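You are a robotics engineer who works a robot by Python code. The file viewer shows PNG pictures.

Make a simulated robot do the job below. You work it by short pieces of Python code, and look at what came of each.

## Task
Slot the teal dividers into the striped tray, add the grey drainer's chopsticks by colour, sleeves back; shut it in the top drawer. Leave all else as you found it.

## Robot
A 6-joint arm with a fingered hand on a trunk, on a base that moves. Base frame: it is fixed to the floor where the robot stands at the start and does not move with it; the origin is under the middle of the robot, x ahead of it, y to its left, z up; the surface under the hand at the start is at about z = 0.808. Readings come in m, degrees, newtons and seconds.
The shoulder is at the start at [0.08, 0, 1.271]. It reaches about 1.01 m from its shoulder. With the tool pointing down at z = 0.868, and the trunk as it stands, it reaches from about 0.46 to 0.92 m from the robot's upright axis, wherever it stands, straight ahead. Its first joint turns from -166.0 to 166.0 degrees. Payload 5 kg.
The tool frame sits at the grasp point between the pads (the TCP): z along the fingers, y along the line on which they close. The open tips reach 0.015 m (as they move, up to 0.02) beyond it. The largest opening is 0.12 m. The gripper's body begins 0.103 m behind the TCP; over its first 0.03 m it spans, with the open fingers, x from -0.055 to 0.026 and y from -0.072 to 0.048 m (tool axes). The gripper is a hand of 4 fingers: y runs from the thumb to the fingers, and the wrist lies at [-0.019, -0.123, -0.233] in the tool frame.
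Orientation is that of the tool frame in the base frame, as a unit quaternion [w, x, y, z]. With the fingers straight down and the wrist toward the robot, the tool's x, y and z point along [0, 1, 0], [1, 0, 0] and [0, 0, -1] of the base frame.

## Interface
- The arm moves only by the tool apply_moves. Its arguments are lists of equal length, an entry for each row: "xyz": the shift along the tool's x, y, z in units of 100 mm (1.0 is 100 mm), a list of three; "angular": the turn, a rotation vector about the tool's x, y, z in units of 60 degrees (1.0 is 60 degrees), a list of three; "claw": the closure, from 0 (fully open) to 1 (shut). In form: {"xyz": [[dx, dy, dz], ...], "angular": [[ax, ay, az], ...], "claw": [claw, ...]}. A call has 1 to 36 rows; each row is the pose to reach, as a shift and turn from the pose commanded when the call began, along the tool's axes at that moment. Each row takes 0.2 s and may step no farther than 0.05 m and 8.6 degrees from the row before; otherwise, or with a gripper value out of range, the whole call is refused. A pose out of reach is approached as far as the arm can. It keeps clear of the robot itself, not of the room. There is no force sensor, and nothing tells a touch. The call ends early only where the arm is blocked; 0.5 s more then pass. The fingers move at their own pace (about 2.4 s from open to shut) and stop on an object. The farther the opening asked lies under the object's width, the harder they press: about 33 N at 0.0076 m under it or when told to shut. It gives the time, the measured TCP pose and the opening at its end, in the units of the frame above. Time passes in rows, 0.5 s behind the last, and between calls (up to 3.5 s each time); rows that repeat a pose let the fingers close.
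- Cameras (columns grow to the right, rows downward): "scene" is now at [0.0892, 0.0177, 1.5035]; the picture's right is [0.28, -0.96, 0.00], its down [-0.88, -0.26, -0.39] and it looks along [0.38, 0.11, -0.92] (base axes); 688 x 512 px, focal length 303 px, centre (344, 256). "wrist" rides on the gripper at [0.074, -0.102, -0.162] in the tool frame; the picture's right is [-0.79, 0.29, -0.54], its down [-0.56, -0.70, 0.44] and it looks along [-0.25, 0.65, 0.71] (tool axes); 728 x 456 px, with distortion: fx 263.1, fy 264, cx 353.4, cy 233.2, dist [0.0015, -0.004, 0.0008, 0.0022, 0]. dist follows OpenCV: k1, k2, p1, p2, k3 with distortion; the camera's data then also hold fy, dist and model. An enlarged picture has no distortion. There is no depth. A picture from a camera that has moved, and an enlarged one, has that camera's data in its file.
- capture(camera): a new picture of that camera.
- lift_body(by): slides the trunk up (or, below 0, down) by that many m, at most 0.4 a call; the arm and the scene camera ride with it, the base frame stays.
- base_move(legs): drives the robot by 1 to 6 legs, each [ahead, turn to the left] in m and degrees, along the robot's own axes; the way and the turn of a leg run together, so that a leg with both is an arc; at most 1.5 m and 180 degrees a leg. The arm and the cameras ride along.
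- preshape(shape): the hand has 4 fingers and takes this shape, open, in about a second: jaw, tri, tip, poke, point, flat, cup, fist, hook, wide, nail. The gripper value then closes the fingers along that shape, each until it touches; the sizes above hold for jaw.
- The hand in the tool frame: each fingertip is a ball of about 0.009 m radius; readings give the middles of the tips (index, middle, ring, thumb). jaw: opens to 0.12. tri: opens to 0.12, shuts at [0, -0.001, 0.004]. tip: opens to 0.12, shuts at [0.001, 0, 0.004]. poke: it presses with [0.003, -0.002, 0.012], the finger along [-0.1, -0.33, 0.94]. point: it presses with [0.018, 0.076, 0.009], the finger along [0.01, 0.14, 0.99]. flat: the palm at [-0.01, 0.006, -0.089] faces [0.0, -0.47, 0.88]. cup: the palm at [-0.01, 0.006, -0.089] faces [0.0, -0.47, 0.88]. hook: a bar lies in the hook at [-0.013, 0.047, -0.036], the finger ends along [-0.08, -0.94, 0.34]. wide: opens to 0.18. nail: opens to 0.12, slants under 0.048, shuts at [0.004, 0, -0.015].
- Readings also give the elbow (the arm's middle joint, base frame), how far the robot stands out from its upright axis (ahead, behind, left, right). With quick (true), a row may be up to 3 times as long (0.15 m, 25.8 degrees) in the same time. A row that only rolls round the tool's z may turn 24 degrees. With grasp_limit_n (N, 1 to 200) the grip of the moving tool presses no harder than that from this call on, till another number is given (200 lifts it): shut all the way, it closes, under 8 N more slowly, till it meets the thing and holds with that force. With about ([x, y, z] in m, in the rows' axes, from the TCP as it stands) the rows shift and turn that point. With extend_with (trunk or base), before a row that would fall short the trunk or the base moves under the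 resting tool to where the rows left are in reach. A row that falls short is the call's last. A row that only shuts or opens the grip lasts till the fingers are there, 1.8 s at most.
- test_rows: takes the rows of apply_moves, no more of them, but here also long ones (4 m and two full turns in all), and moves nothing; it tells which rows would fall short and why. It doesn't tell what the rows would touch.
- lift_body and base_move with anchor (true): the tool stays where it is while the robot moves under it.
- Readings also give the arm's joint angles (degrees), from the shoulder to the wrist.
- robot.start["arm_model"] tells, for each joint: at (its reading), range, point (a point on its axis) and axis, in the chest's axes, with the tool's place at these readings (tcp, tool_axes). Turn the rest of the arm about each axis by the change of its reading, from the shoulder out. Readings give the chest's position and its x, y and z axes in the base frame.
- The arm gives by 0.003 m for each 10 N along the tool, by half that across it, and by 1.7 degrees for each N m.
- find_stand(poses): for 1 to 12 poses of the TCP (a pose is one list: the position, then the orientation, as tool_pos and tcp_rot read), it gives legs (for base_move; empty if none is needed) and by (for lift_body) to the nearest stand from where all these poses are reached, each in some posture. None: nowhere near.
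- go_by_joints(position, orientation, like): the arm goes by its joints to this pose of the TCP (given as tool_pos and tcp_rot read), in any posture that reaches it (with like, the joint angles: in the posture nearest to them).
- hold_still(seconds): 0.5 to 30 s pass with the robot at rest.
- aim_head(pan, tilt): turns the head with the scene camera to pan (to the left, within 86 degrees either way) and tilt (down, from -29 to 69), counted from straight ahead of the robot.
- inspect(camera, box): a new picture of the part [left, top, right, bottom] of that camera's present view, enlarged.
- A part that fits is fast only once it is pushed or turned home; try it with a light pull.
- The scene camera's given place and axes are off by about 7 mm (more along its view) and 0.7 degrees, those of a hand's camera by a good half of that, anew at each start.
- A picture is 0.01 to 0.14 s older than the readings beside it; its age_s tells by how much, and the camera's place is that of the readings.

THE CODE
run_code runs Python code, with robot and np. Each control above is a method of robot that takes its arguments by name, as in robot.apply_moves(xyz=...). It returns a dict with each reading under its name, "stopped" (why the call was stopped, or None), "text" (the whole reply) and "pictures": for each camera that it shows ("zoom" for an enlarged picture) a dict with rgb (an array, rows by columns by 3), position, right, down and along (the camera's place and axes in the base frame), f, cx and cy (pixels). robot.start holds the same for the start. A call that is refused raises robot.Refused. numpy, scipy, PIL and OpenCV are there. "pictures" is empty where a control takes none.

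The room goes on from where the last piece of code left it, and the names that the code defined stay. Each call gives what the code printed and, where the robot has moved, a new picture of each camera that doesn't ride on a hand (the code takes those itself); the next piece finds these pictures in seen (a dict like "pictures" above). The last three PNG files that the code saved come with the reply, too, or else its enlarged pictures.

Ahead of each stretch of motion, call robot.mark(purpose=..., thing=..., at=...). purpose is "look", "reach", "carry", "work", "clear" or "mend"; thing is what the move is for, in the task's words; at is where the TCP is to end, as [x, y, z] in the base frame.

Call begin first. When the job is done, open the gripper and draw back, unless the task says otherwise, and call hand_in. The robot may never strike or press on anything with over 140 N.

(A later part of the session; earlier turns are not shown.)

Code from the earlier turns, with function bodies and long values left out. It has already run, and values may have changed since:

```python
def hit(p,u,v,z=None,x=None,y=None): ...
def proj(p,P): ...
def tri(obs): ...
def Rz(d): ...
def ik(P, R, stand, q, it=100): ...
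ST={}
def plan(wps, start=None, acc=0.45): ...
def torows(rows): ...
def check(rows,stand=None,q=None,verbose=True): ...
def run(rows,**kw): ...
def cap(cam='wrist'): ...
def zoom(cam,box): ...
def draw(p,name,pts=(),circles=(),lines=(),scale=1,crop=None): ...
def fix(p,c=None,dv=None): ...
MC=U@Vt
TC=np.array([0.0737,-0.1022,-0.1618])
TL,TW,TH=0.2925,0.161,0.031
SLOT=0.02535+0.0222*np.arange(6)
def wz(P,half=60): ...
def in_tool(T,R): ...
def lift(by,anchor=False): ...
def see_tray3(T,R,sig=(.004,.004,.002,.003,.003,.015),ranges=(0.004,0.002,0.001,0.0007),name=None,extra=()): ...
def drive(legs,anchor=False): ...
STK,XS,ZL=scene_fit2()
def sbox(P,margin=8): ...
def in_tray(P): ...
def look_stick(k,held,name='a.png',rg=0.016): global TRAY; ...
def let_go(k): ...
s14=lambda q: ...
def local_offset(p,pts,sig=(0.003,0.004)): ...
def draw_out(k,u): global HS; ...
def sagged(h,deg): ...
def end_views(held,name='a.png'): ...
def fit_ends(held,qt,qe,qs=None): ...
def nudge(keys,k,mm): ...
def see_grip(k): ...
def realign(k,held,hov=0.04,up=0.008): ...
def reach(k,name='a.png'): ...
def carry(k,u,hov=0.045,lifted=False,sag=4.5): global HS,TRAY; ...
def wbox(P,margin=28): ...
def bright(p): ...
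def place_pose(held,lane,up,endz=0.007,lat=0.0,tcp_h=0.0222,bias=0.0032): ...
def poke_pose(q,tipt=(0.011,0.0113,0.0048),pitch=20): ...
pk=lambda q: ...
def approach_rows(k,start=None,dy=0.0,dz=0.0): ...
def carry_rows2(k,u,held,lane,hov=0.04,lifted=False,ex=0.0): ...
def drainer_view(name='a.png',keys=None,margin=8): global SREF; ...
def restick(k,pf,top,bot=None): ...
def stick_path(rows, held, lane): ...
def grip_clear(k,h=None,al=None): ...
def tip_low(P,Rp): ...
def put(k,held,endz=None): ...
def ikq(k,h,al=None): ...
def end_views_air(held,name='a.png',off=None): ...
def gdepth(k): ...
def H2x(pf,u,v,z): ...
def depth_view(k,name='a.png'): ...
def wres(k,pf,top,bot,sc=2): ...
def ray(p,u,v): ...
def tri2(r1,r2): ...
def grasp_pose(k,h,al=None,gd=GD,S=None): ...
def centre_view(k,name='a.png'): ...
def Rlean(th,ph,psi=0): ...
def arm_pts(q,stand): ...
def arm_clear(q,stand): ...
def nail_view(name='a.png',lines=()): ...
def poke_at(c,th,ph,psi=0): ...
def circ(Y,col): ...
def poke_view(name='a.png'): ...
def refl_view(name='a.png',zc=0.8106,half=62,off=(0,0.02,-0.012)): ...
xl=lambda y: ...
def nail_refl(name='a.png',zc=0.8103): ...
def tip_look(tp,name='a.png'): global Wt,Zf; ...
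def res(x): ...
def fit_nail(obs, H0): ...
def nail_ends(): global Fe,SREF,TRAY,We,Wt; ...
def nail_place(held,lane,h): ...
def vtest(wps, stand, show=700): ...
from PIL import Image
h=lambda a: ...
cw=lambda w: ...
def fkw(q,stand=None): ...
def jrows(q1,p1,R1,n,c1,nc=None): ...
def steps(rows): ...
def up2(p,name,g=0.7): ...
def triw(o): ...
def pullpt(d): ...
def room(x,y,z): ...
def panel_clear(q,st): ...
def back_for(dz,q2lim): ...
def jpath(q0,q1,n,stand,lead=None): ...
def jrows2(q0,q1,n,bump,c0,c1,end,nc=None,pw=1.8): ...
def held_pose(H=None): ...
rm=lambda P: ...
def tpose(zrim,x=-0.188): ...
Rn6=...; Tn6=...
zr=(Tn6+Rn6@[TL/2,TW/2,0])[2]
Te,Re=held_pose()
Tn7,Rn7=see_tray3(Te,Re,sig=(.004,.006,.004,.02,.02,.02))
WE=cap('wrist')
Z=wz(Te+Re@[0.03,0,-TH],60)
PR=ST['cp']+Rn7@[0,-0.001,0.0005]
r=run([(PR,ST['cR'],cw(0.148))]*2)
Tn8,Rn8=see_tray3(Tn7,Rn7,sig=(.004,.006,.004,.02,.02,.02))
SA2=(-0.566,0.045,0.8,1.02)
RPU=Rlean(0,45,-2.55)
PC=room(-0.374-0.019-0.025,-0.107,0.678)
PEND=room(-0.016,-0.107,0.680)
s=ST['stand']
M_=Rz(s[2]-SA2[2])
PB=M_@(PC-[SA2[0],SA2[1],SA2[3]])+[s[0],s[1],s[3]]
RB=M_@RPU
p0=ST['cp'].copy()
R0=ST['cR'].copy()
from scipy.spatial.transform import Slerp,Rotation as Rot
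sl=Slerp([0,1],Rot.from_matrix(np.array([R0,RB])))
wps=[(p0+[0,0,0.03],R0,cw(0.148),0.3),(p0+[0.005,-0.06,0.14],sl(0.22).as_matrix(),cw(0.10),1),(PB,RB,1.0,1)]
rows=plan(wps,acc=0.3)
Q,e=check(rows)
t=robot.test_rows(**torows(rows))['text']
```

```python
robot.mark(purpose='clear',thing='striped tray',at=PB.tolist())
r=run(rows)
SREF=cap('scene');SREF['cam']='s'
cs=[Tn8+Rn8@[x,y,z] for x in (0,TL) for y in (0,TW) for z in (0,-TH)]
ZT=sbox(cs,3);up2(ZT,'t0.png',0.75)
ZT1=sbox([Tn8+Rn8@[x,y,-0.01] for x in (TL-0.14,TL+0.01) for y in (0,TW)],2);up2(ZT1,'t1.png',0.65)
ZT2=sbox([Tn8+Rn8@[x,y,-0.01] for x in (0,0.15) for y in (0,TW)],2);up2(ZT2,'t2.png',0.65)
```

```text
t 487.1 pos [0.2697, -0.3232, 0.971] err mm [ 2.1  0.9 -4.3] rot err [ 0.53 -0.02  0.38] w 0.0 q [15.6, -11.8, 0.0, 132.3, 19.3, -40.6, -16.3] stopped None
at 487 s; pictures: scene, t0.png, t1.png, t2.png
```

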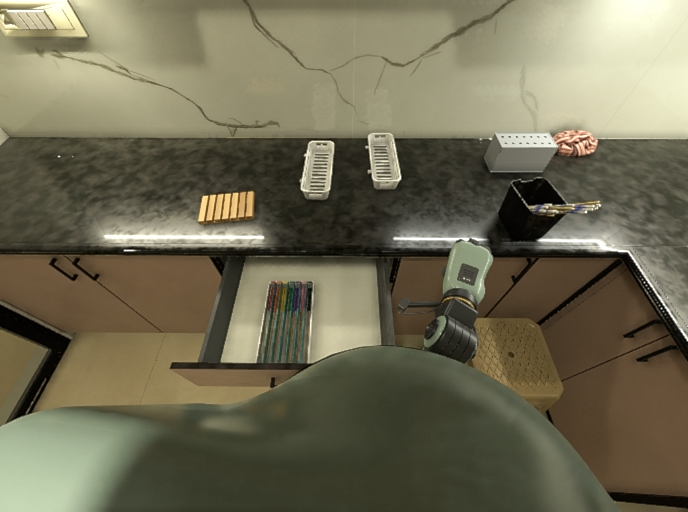

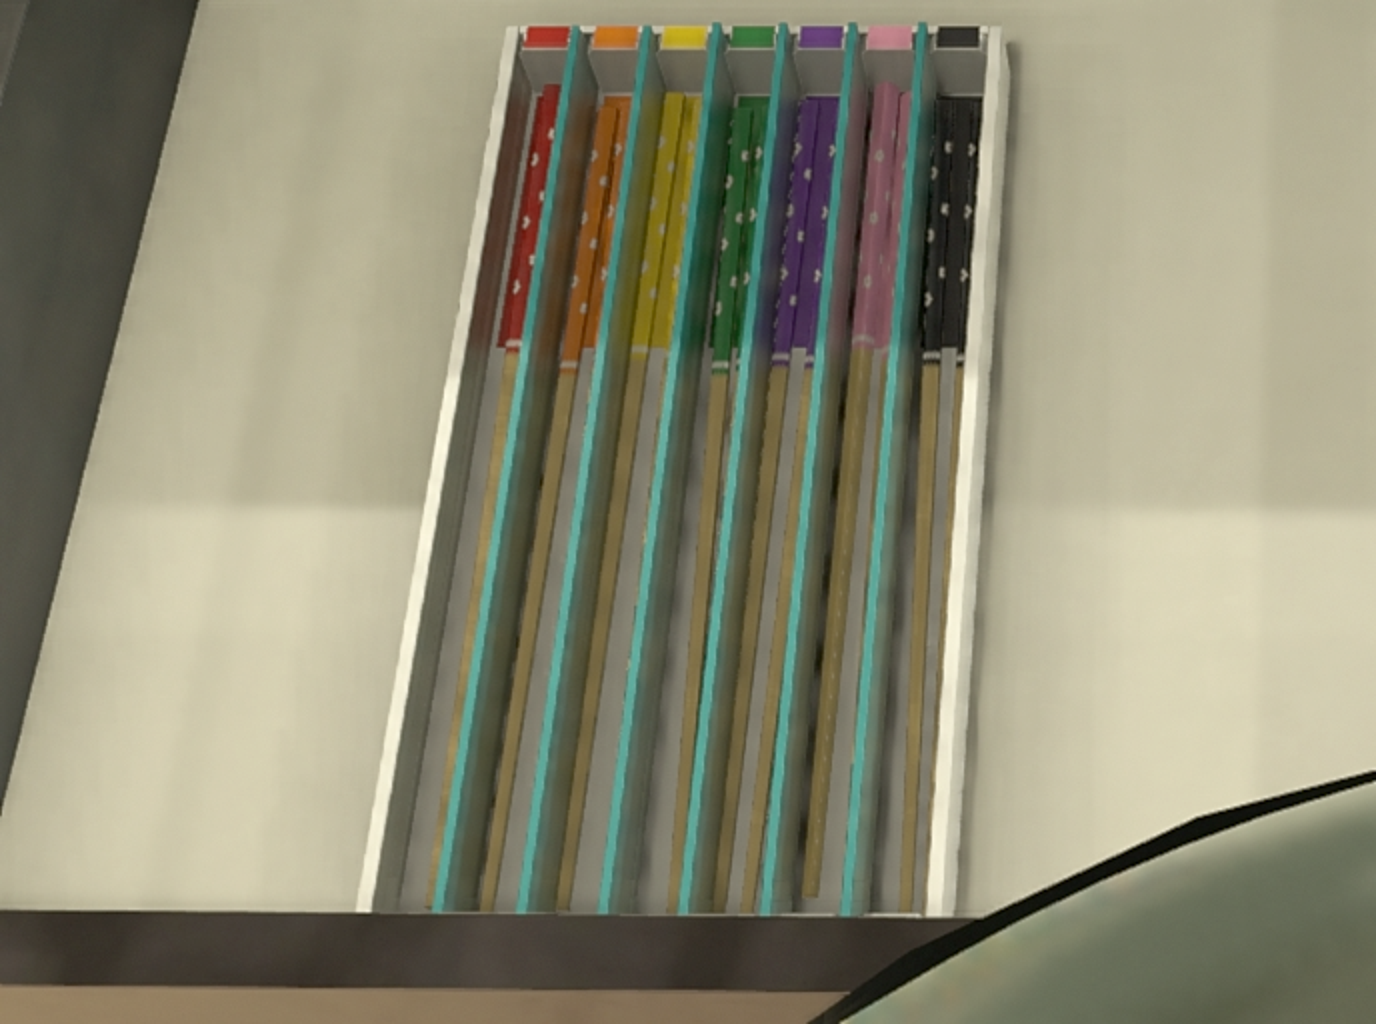

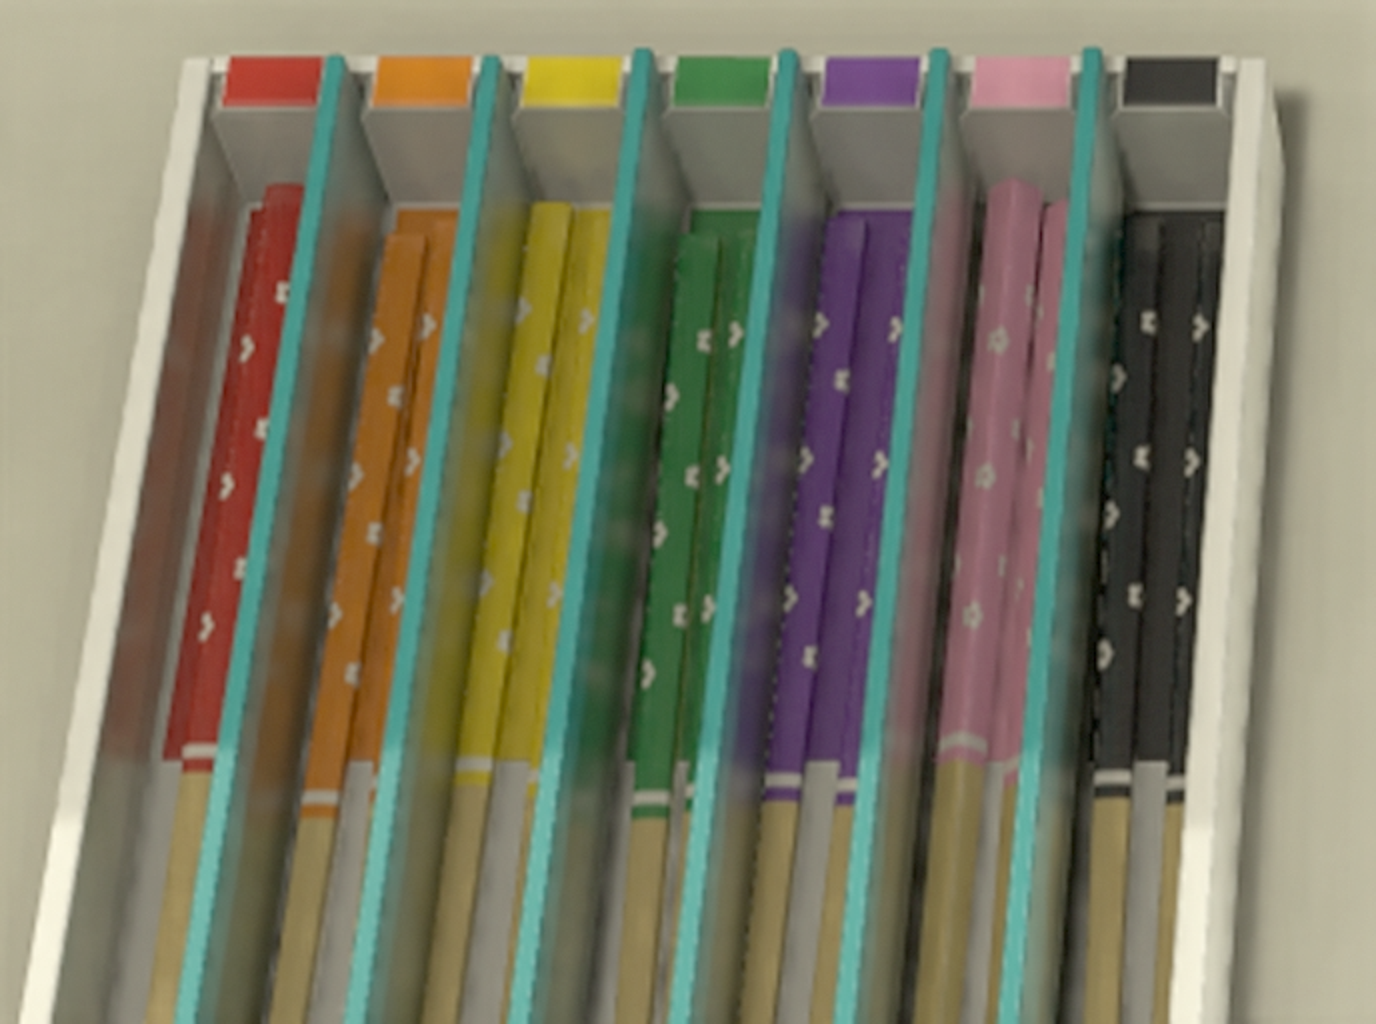

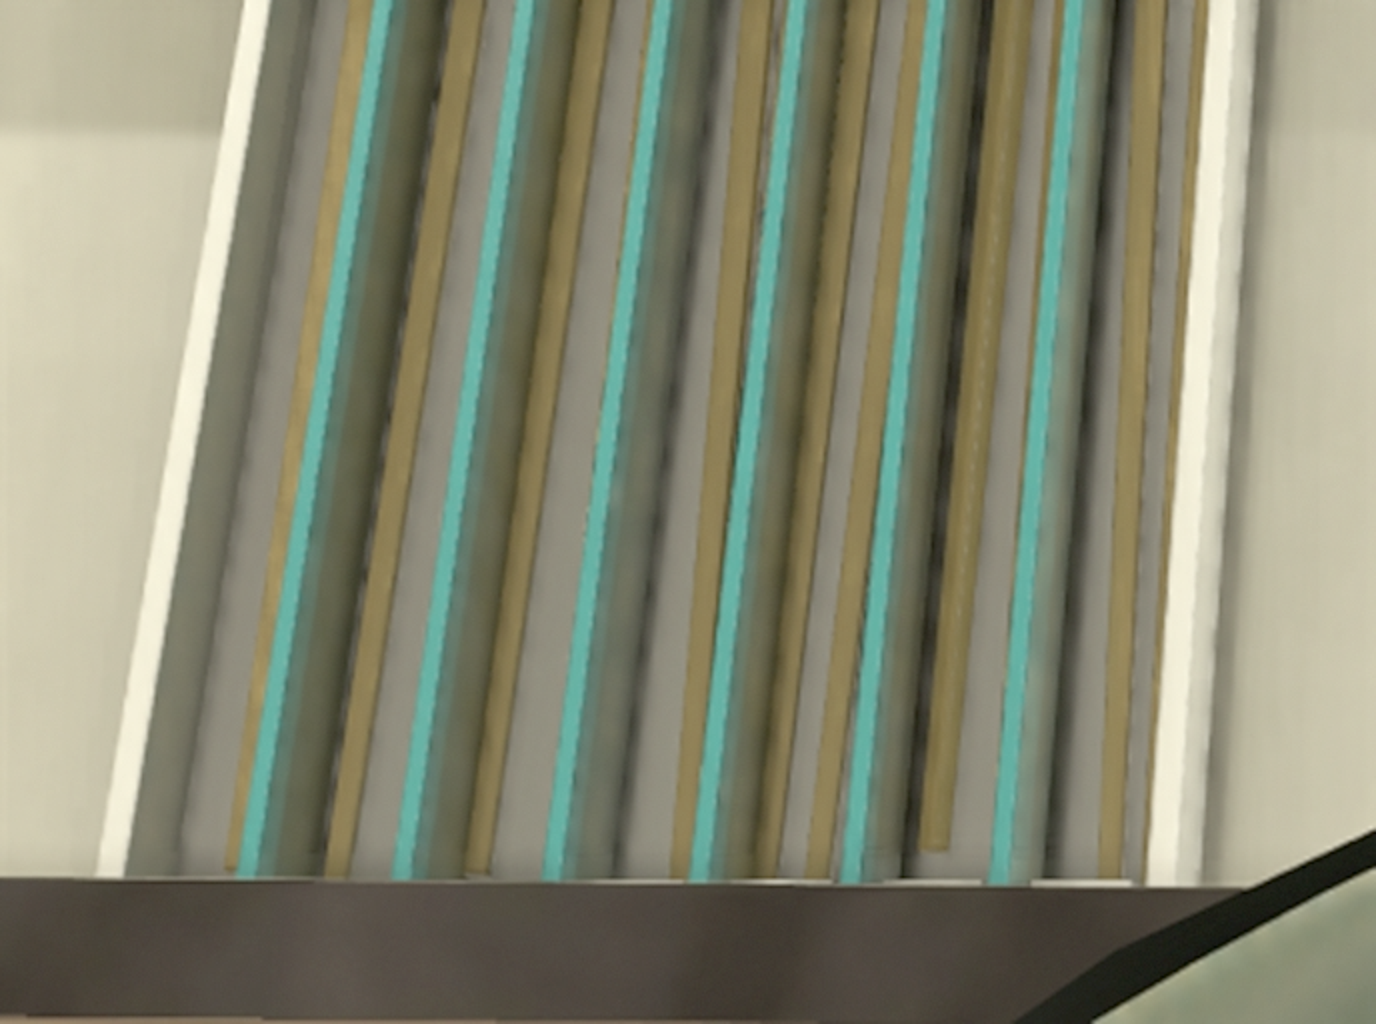

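```python
cpE=PR-Rn7@[0,-0.001,0.0005];Mx=R0@MC
WEt=fix(dict(WE,position=cpE+R0@TC,right=Mx[:,0],down=Mx[:,1],along=Mx[:,2]))
from scipy.ndimage import map_coordinates,gaussian_filter1d
g=WE['rgb'].astype(float);br=g.mean(2)
for k,y in enumerate(SLOT):
    res=[]
    for xs in (np.linspace(0.02,0.06,12),np.linspace(0.07,0.11,12)):
        zs=np.arange(0.001,0.013,0.0001);pr=[]
        for z in zs:
            uv=proj(WEt,[Tn7+Rn7@[x,y+0.0015,z] for x in xs]);pr.append(map_coordinates(br,[uv[:,1],uv[:,0]],order=1).mean())
        d=gaussian_filter1d(np.array(pr),3,order=1);res.append(round(zs[np.argmin(d)]*1000,1))
    print('divider',k,'top edge above rim, mm',res)
lines=[(Tn7+Rn7@[0.005,y+0.0015,0.0072],Tn7+Rn7@[TL-0.005,y+0.0015,0.0072]) for y in SLOT]
draw(WEt,'d.png',lines=lines,scale=3,crop=(80,100,530,456))
```

```text
divider 0 top edge above rim, mm [np.float64(8.2), np.float64(8.2)]
divider 1 top edge above rim, mm [np.float64(7.9), np.float64(8.0)]
divider 2 top edge above rim, mm [np.float64(8.2), np.float64(8.3)]
divider 3 top edge above rim, mm [np.float64(7.8), np.float64(7.8)]
divider 4 top edge above rim, mm [np.float64(8.0), np.float64(8.0)]
divider 5 top edge above rim, mm [np.float64(7.7), np.float64(7.7)]
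at 487 s; pictures: d.png
```

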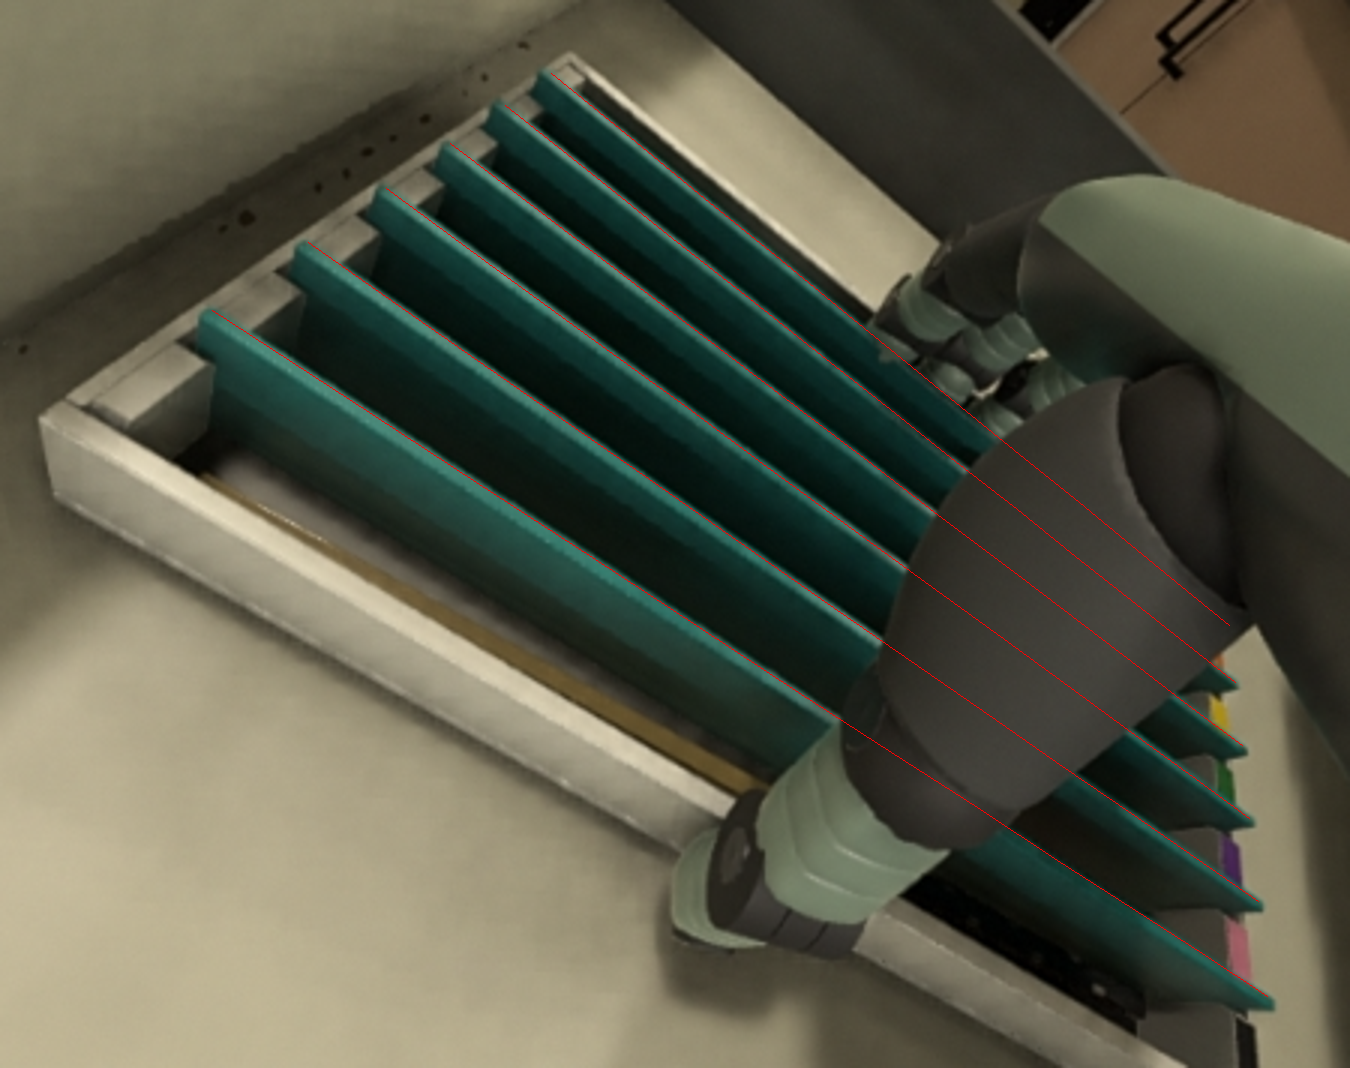

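```python
robot.mark(purpose='reach',thing='top drawer',at=PC.tolist())
r=drive([[-0.333,25.0]]);print(r['stopped'])
SREF=cap('scene');SREF['cam']='s'
ZT1=sbox([Tn8+Rn8@[x,y,-0.01] for x in (TL-0.14,TL+0.01) for y in (0,TW)],2);up2(ZT1,'t1.png',0.65)
print('hand in room',rm(ST['p']),'tips',[rm(ST['p']+ST['R']@np.array(t)) for t in r['fingertips']])
WF=cap('wrist');Image.fromarray(WF['rgb']).resize((1456,912),Image.LANCZOS).save('w.png')
```

```text
t 490.0 pos [0.033, -0.0157, 0.9705] err mm [ 3.2  1.2 -4.8] rot err [0.27 0.35 0.23] w 0.0 q [15.4, -11.8, 0.0, 132.3, 19.0, -40.5, -16.2] stopped None
stand [-0.5582  0.043   0.5959  1.3177] [-0.5567, 0.0438, 0.4]
None
hand in room [-0.4071 -0.1089  0.9705] tips [array([-0.4049, -0.0972,  0.9674]), array([-0.3996, -0.123 ,  0.9723]), array([-0.4028, -0.1442,  0.9743]), array([-0.4026, -0.1091,  0.9772])]
at 490 s; pictures: scene, t1.png, w.png
```

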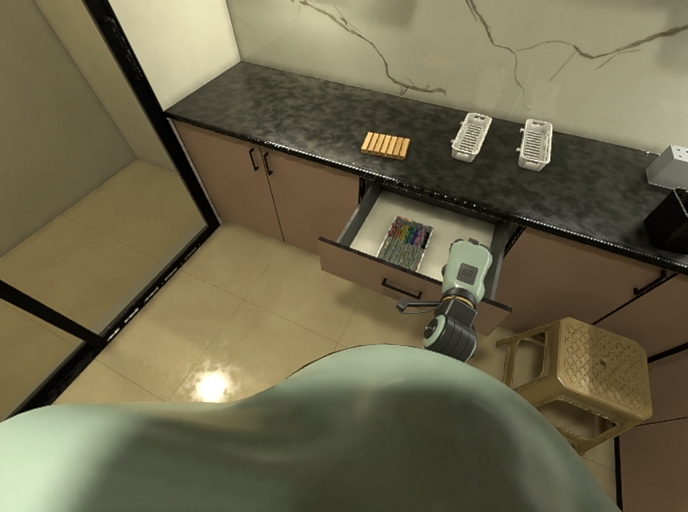

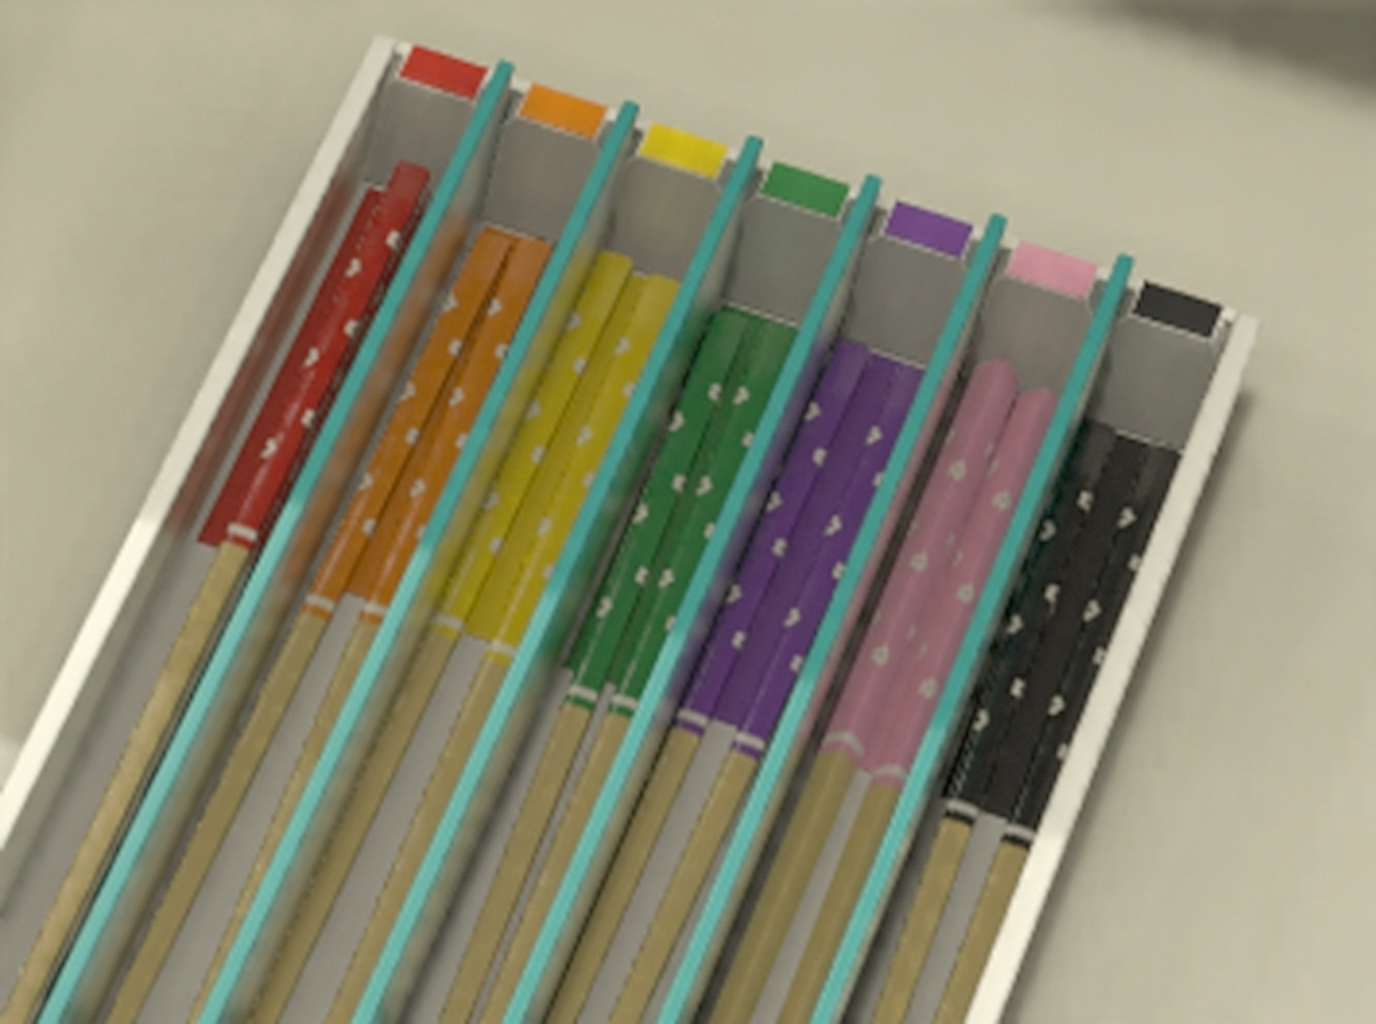

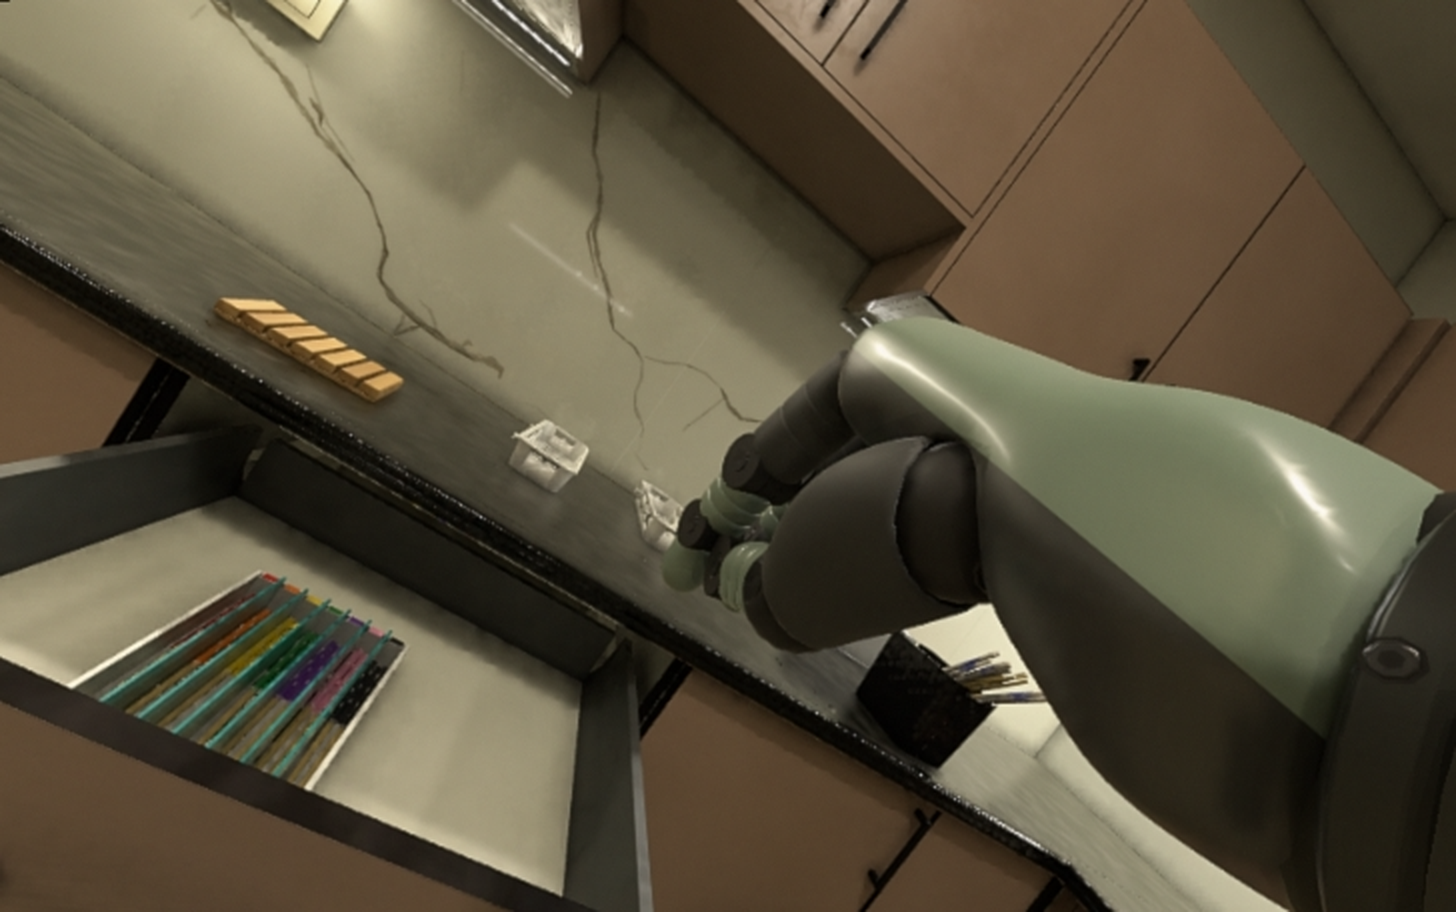

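```python
pts=[Tn8+Rn8@[x,y,-0.02] for x in (TL-0.2,TL-0.02) for y in (0.12,TW)]
ZR=sbox(pts,1);a=ZR['rgb'];print(a.shape,ZR['f'])
uv=proj(fix(ZR),pts);lo=np.maximum(uv.min(0)-25,0).astype(int);hi_=(uv.max(0)+25).astype(int)
im=Image.fromarray(np.clip((a/255.)**0.6*255,0,255).astype(np.uint8)).crop((lo[0],lo[1],hi_[0],min(hi_[1],a.shape[0])));im.resize((im.width*3,im.height*3),Image.BICUBIC).save('r1.png')
ZRw=zoom('wrist',[35,280,165,360]);up2(ZRw,'r2.png',0.55)
print({k:{kk:np.round(vv,3).tolist() for kk,vv in v.items() if kk in('top','bot')} for k,v in STK.items()} if 'STK' in globals() else None)
```

```text
(512, 688, 3) 4190.9
{'B1': {'top': [0.838, -0.64, 1.077], 'bot': [0.838, -0.645, 0.922]}, 'F1': {'top': [0.794, -0.656, 1.077], 'bot': [0.795, -0.649, 0.922]}, 'B2': {'top': [0.827, -0.683, 1.077], 'bot': [0.834, -0.677, 0.922]}, 'F2': {'top': [0.799, -0.674, 1.079], 'bot': [0.797, -0.673, 0.924]}, 'B3': {'top': [0.838, -0.701, 1.079], 'bot': [0.837, -0.7, 0.924]}, 'F3': {'top': [0.787, -0.706, 1.077], 'bot': [0.793, -0.701, 0.922]}, 'B4': {'top': [0.824, -0.734, 1.078], 'bot': [0.831, -0.73, 0.922]}, 'F4': {'top': [0.786, -0.715, 1.077], 'bot': [0.794, -0.723, 0.922]}, 'B5': {'top': [0.821, -0.767, 1.078], 'bot': [0.833, -0.757, 0.922]}, 'F5': {'top': [0.785, -0.752, 1.078], 'bot': [0.792, -0.751, 0.922]}, 'B6': {'top': [0.834, -0.778, 1.079], 'bot': [0.834, -0.778, 0.924]}, 'F6': {'top': [0.795, -0.778, 1.079], 'bot': [0.794, -0.777, 0.924]}, 'B7': {'top': [0.846, -0.798, 1.078], 'bot': [0.835, -0.804, 0.923]}, 'F7': {'top': [0.782, -0.81, 1.078], 'bot': [0.789, -0.805, 0.923]}}
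at 490 s; pictures: r1.png, r2.png
```

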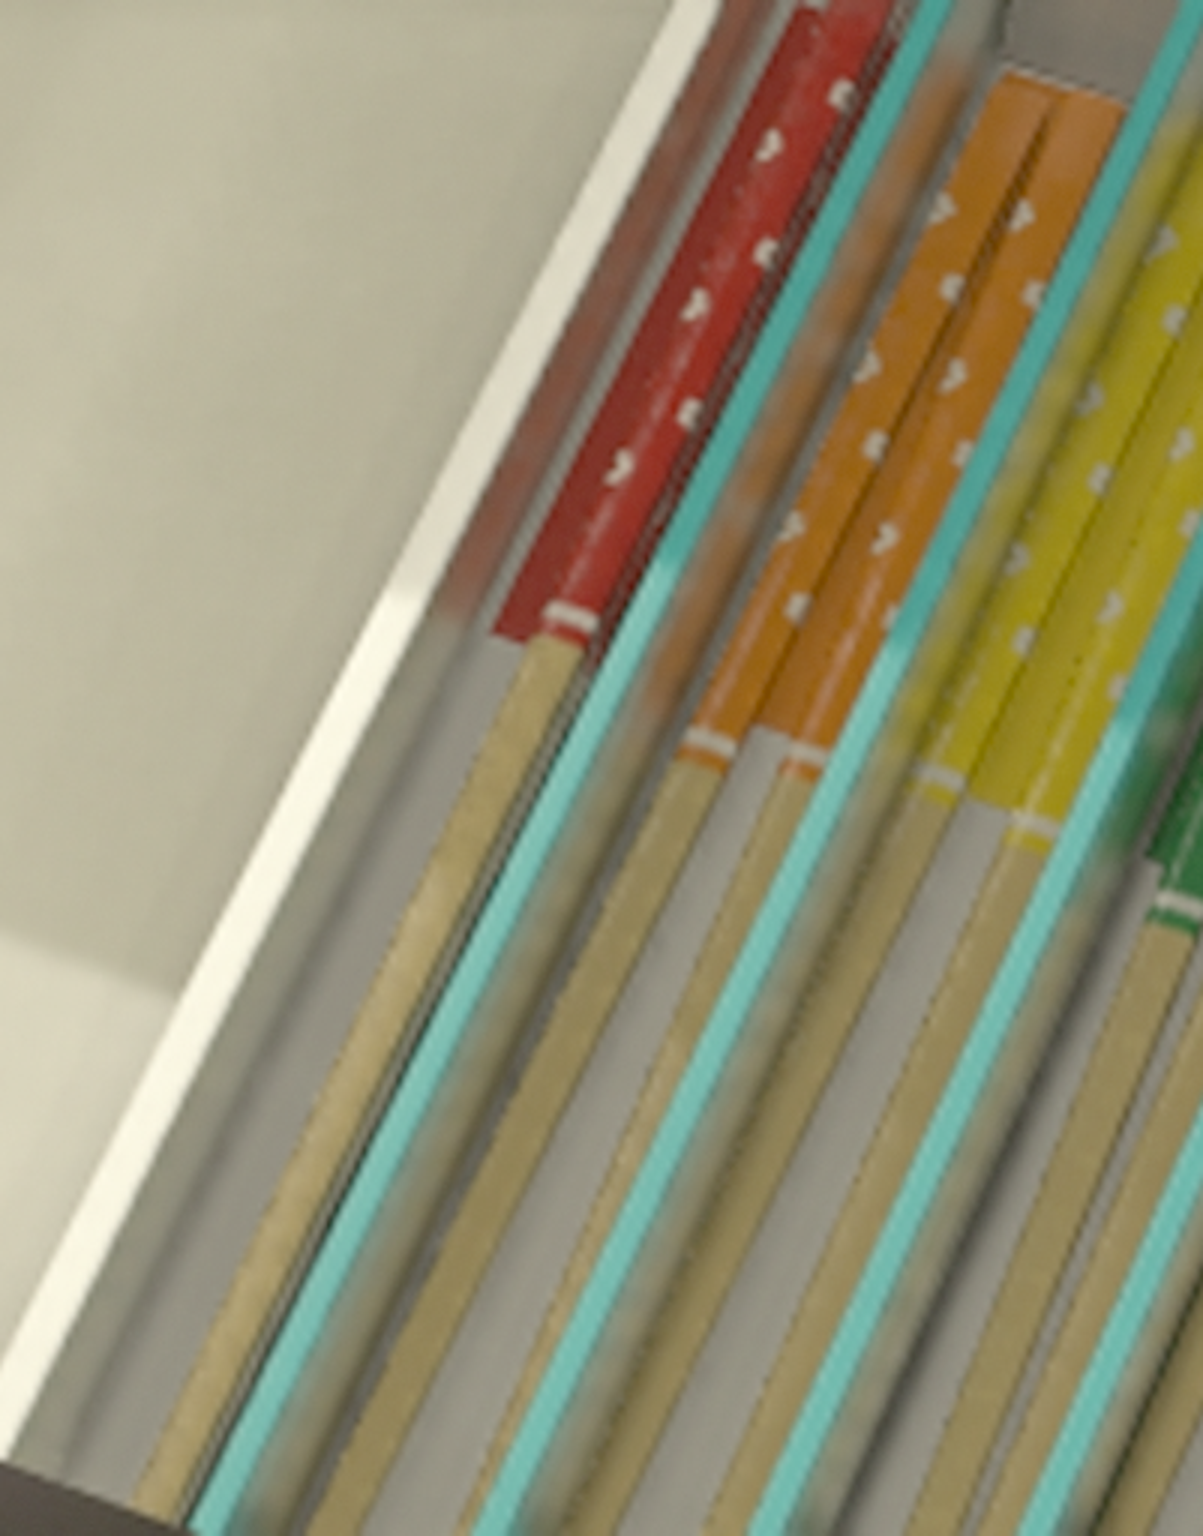

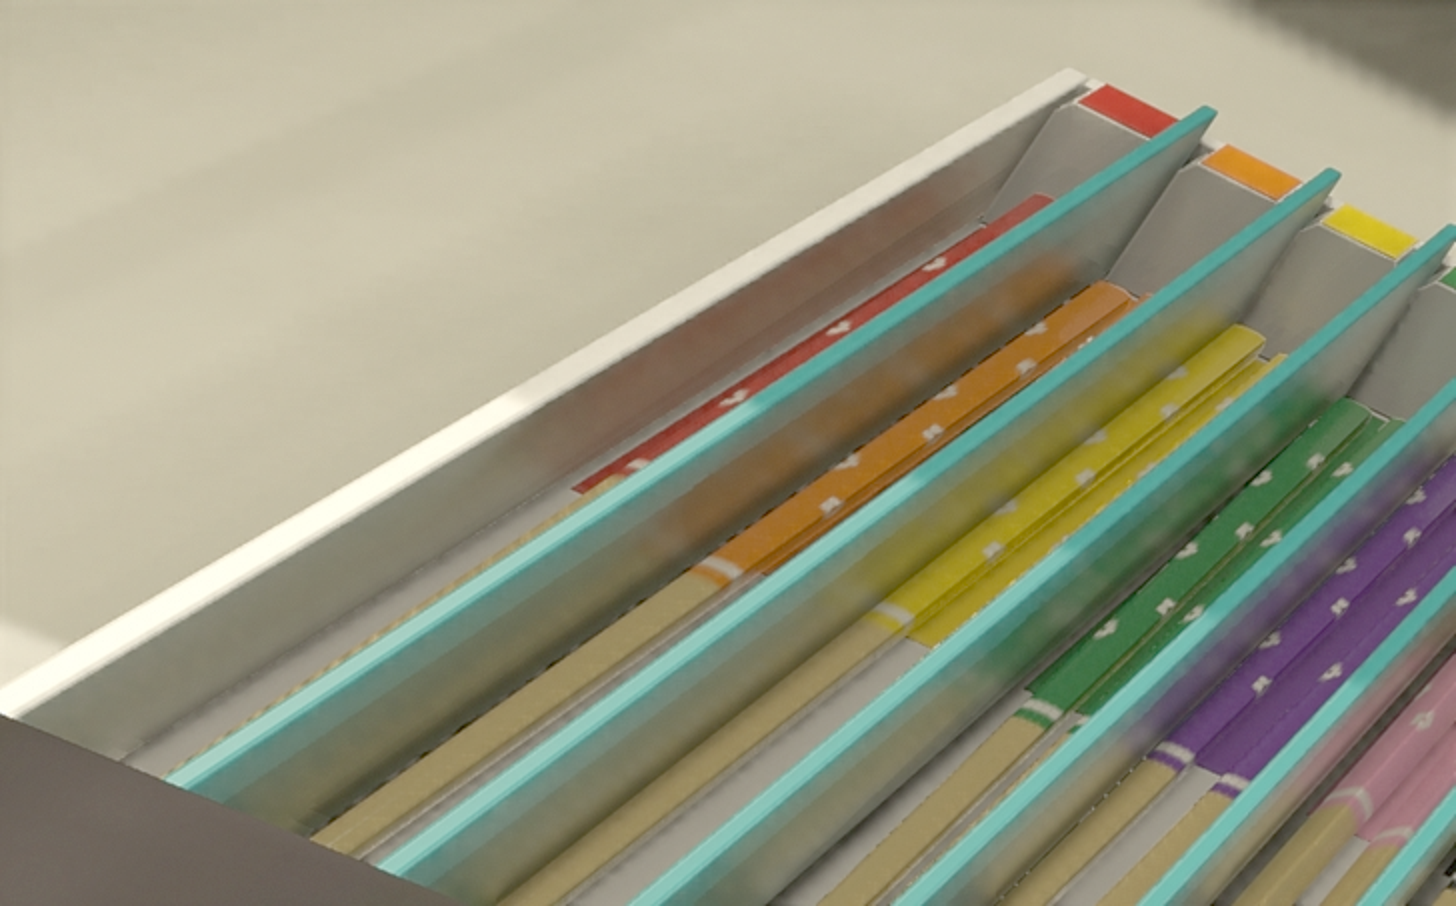

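```python
fa=fix(ZT);fb=fix(ZT1)
for k,a_,b_ in (('red',(513,343),(241,534)),('orange',(569,363),(319,604)),('yellow',(639,349),(449,622)),('green',(720,363),(584,693)),('purple',(780,357),(693,717)),('black',(931,355),(961,806))):
    X,e=tri([(fa,*h(a_)),(fb,*h(b_))]);print(k,((X-Tn8)@Rn8*1000).round(1),np.round(e,4))
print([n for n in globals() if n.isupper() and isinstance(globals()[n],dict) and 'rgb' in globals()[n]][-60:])
```

```text
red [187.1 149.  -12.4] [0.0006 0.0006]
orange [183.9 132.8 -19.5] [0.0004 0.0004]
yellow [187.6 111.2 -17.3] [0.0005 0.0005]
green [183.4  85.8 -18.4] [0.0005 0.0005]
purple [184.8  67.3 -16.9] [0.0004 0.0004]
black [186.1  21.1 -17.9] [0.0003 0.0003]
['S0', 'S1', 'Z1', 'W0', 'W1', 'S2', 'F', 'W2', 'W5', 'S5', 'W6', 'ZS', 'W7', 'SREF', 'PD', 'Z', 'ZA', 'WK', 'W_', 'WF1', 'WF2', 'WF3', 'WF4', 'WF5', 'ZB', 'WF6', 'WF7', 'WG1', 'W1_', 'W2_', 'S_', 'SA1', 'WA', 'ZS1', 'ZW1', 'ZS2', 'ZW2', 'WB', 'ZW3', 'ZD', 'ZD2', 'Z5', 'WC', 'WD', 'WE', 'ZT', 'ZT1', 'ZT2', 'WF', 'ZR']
at 490 s; pictures: none, as the robot has not moved
```

```python
wf=fix(WF)
for uv in [(2,699),(520,910)]: print('outer',rm(H2x(wf,*uv,0.772)))
for uv in [(2,658),(560,892)]: print('inner',rm(H2x(wf,*uv,0.772)))
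f0=fix(SREF)
print('scene',rm(hit(f0,318.5,239,z=0.772)),rm(hit(f0,511,312.5,z=0.772)))
print('tray corner by scene',rm(H2x(fb,1260,322,0.651)),'was',rm(Tn8+Rn8@[TL,0,0]))
# closed neighbours: gap between drawer stack and left door, top
Zs=sbox([room(-0.375,0.32,0.772),room(-0.375,0.2,0.772),room(0,0.32,0.6),room(0,0.4,0.772)],6);up2(Zs,'zs.png',0.7)
```

```text
outer [-0.3684  0.0878  0.772 ]
outer [-0.3678 -0.1423  0.772 ]
inner [-0.3525  0.1037  0.772 ]
inner [-0.3508 -0.1633  0.772 ]
scene [-0.3654  0.3108  0.772 ] [-0.3691 -0.3138  0.772 ]
tray corner by scene [-0.0342 -0.0263  0.651 ] was [-0.0379 -0.0303  0.6535]
at 490 s; pictures: zs.png
```

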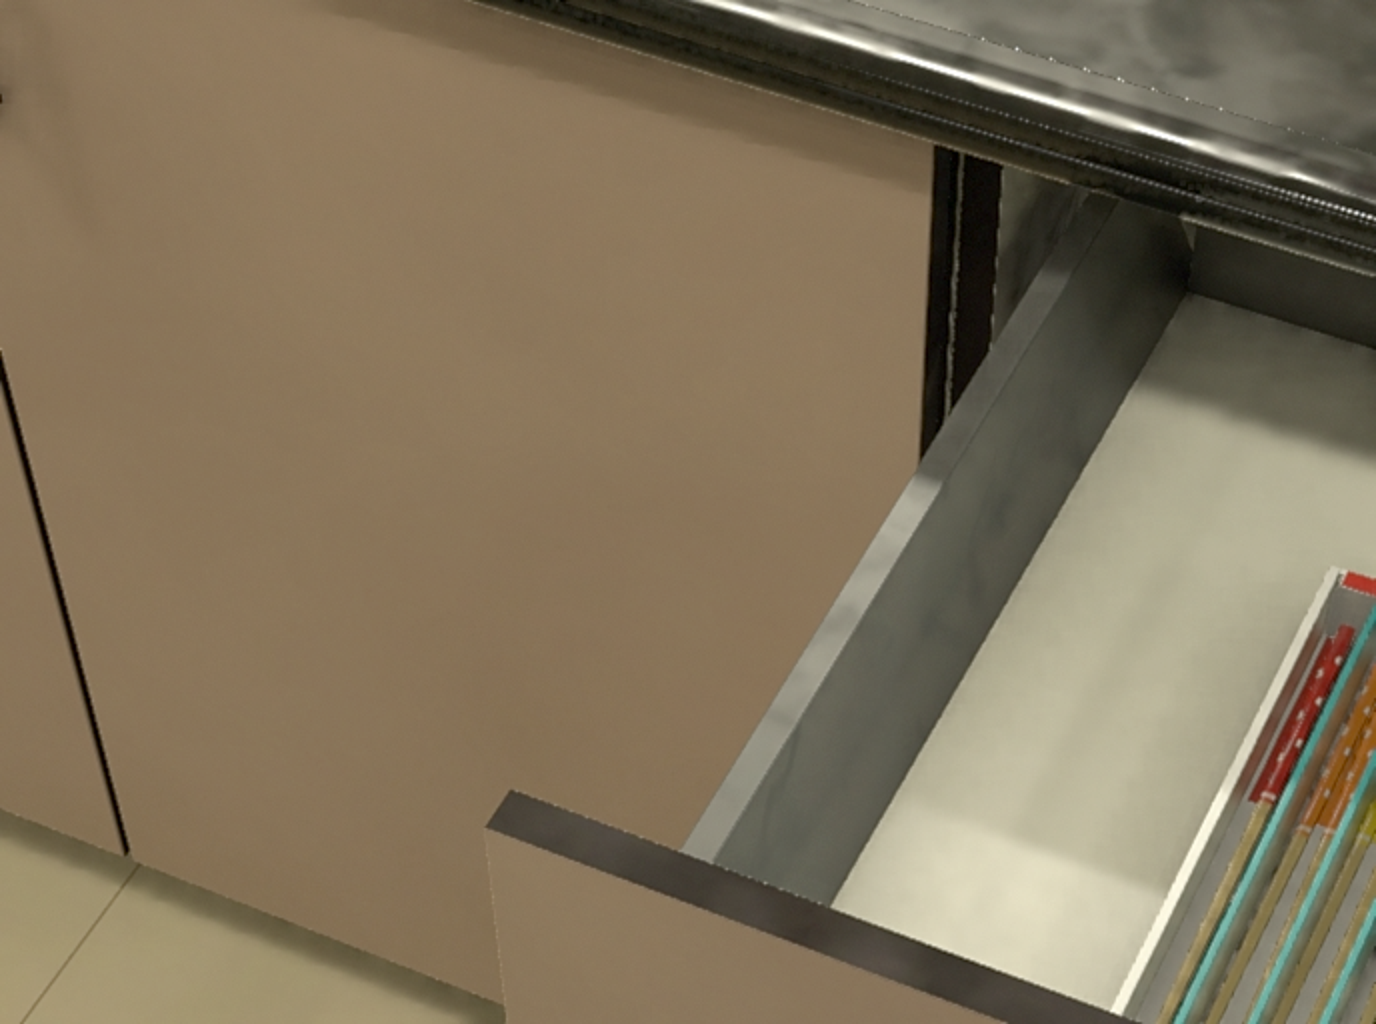

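```python
robot.mark(purpose='reach',thing='top drawer',at=room(-0.405,-0.109,0.676).tolist())
r=lift(-0.295);print(rm(ST['p']),rm(ST['cp']))
WG=cap('wrist');Image.fromarray(WG['rgb']).resize((1456,912),Image.LANCZOS).save('w0.png')
z0=ST['cp'][2];y0=rm(ST['cp'])[1]
rows=plan([(room(-0.375,y0,z0),None,None,0.2),(room(-0.036,y0,z0+0.003),None,None,0.6)],acc=0.08);Q,e=check(rows)
t=robot.test_rows(**torows(rows))['text'];print(t[:200])
if t.startswith('every'):
    robot.mark(purpose='work',thing='top drawer',at=room(-0.014,y0,z0).tolist())
    r=run(rows);print('tips',[rm(ST['p']+ST['R']@np.array(t)) for t in r['fingertips']])
    WH=cap('wrist');Image.fromarray(WH['rgb']).resize((1456,912),Image.LANCZOS).save('w.png')
    SREF=cap('scene');SREF['cam']='s'
    Zs=sbox([room(0,0.36,0.79),room(-0.03,0.2,0.55),room(0,0.0,0.6)],4);up2(Zs,'zs.png',0.7)
```

```text
t 494.2 pos [0.0322, -0.0153, 0.678] err mm [ 2.4  1.6 -2.3] rot err [0.26 0.2  0.23] w 0.0 q [15.4, -11.7, 0.0, 132.4, 18.9, -40.7, -16.1] stopped None
[-0.4079 -0.1086  0.678 ] [-0.4102 -0.1103  0.6803]
rows 21 maxerr 0.0000 maxstep [1. 4. 0. 6. 1. 2. 1.] min [  8. -12.   0.  60.  11. -41. -16.] max [ 15.  41.   0. 132.  19. -19. -10.] end [  8.  41.   0.  60.  15. -19. -15.]
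every row is in reach
fingertips at the last pose, as now bent (base frame): [[0.409, -0.022, 0.675], [0.413, -0.046, 0.679], [0.409, -0.067, 0.681], [0.41, -0.033, 0.686]]
t 498.8 pos [0.4055, -0.0294, 0.6758] err mm [ 1.9  4.2 -7.5] rot err [0.27 0.35 0.23] w 0.0 q [8.1, 40.8, 0.0, 58.5, 16.1, -18.3, -15.8] stopped None
tips [array([-0.0314, -0.0977,  0.6734]), array([-0.0268, -0.1212,  0.677 ]), array([-0.03  , -0.1413,  0.6796]), array([-0.0295, -0.108 ,  0.6845])]
at 500 s; pictures: scene, w0.png, w.png, zs.png
```

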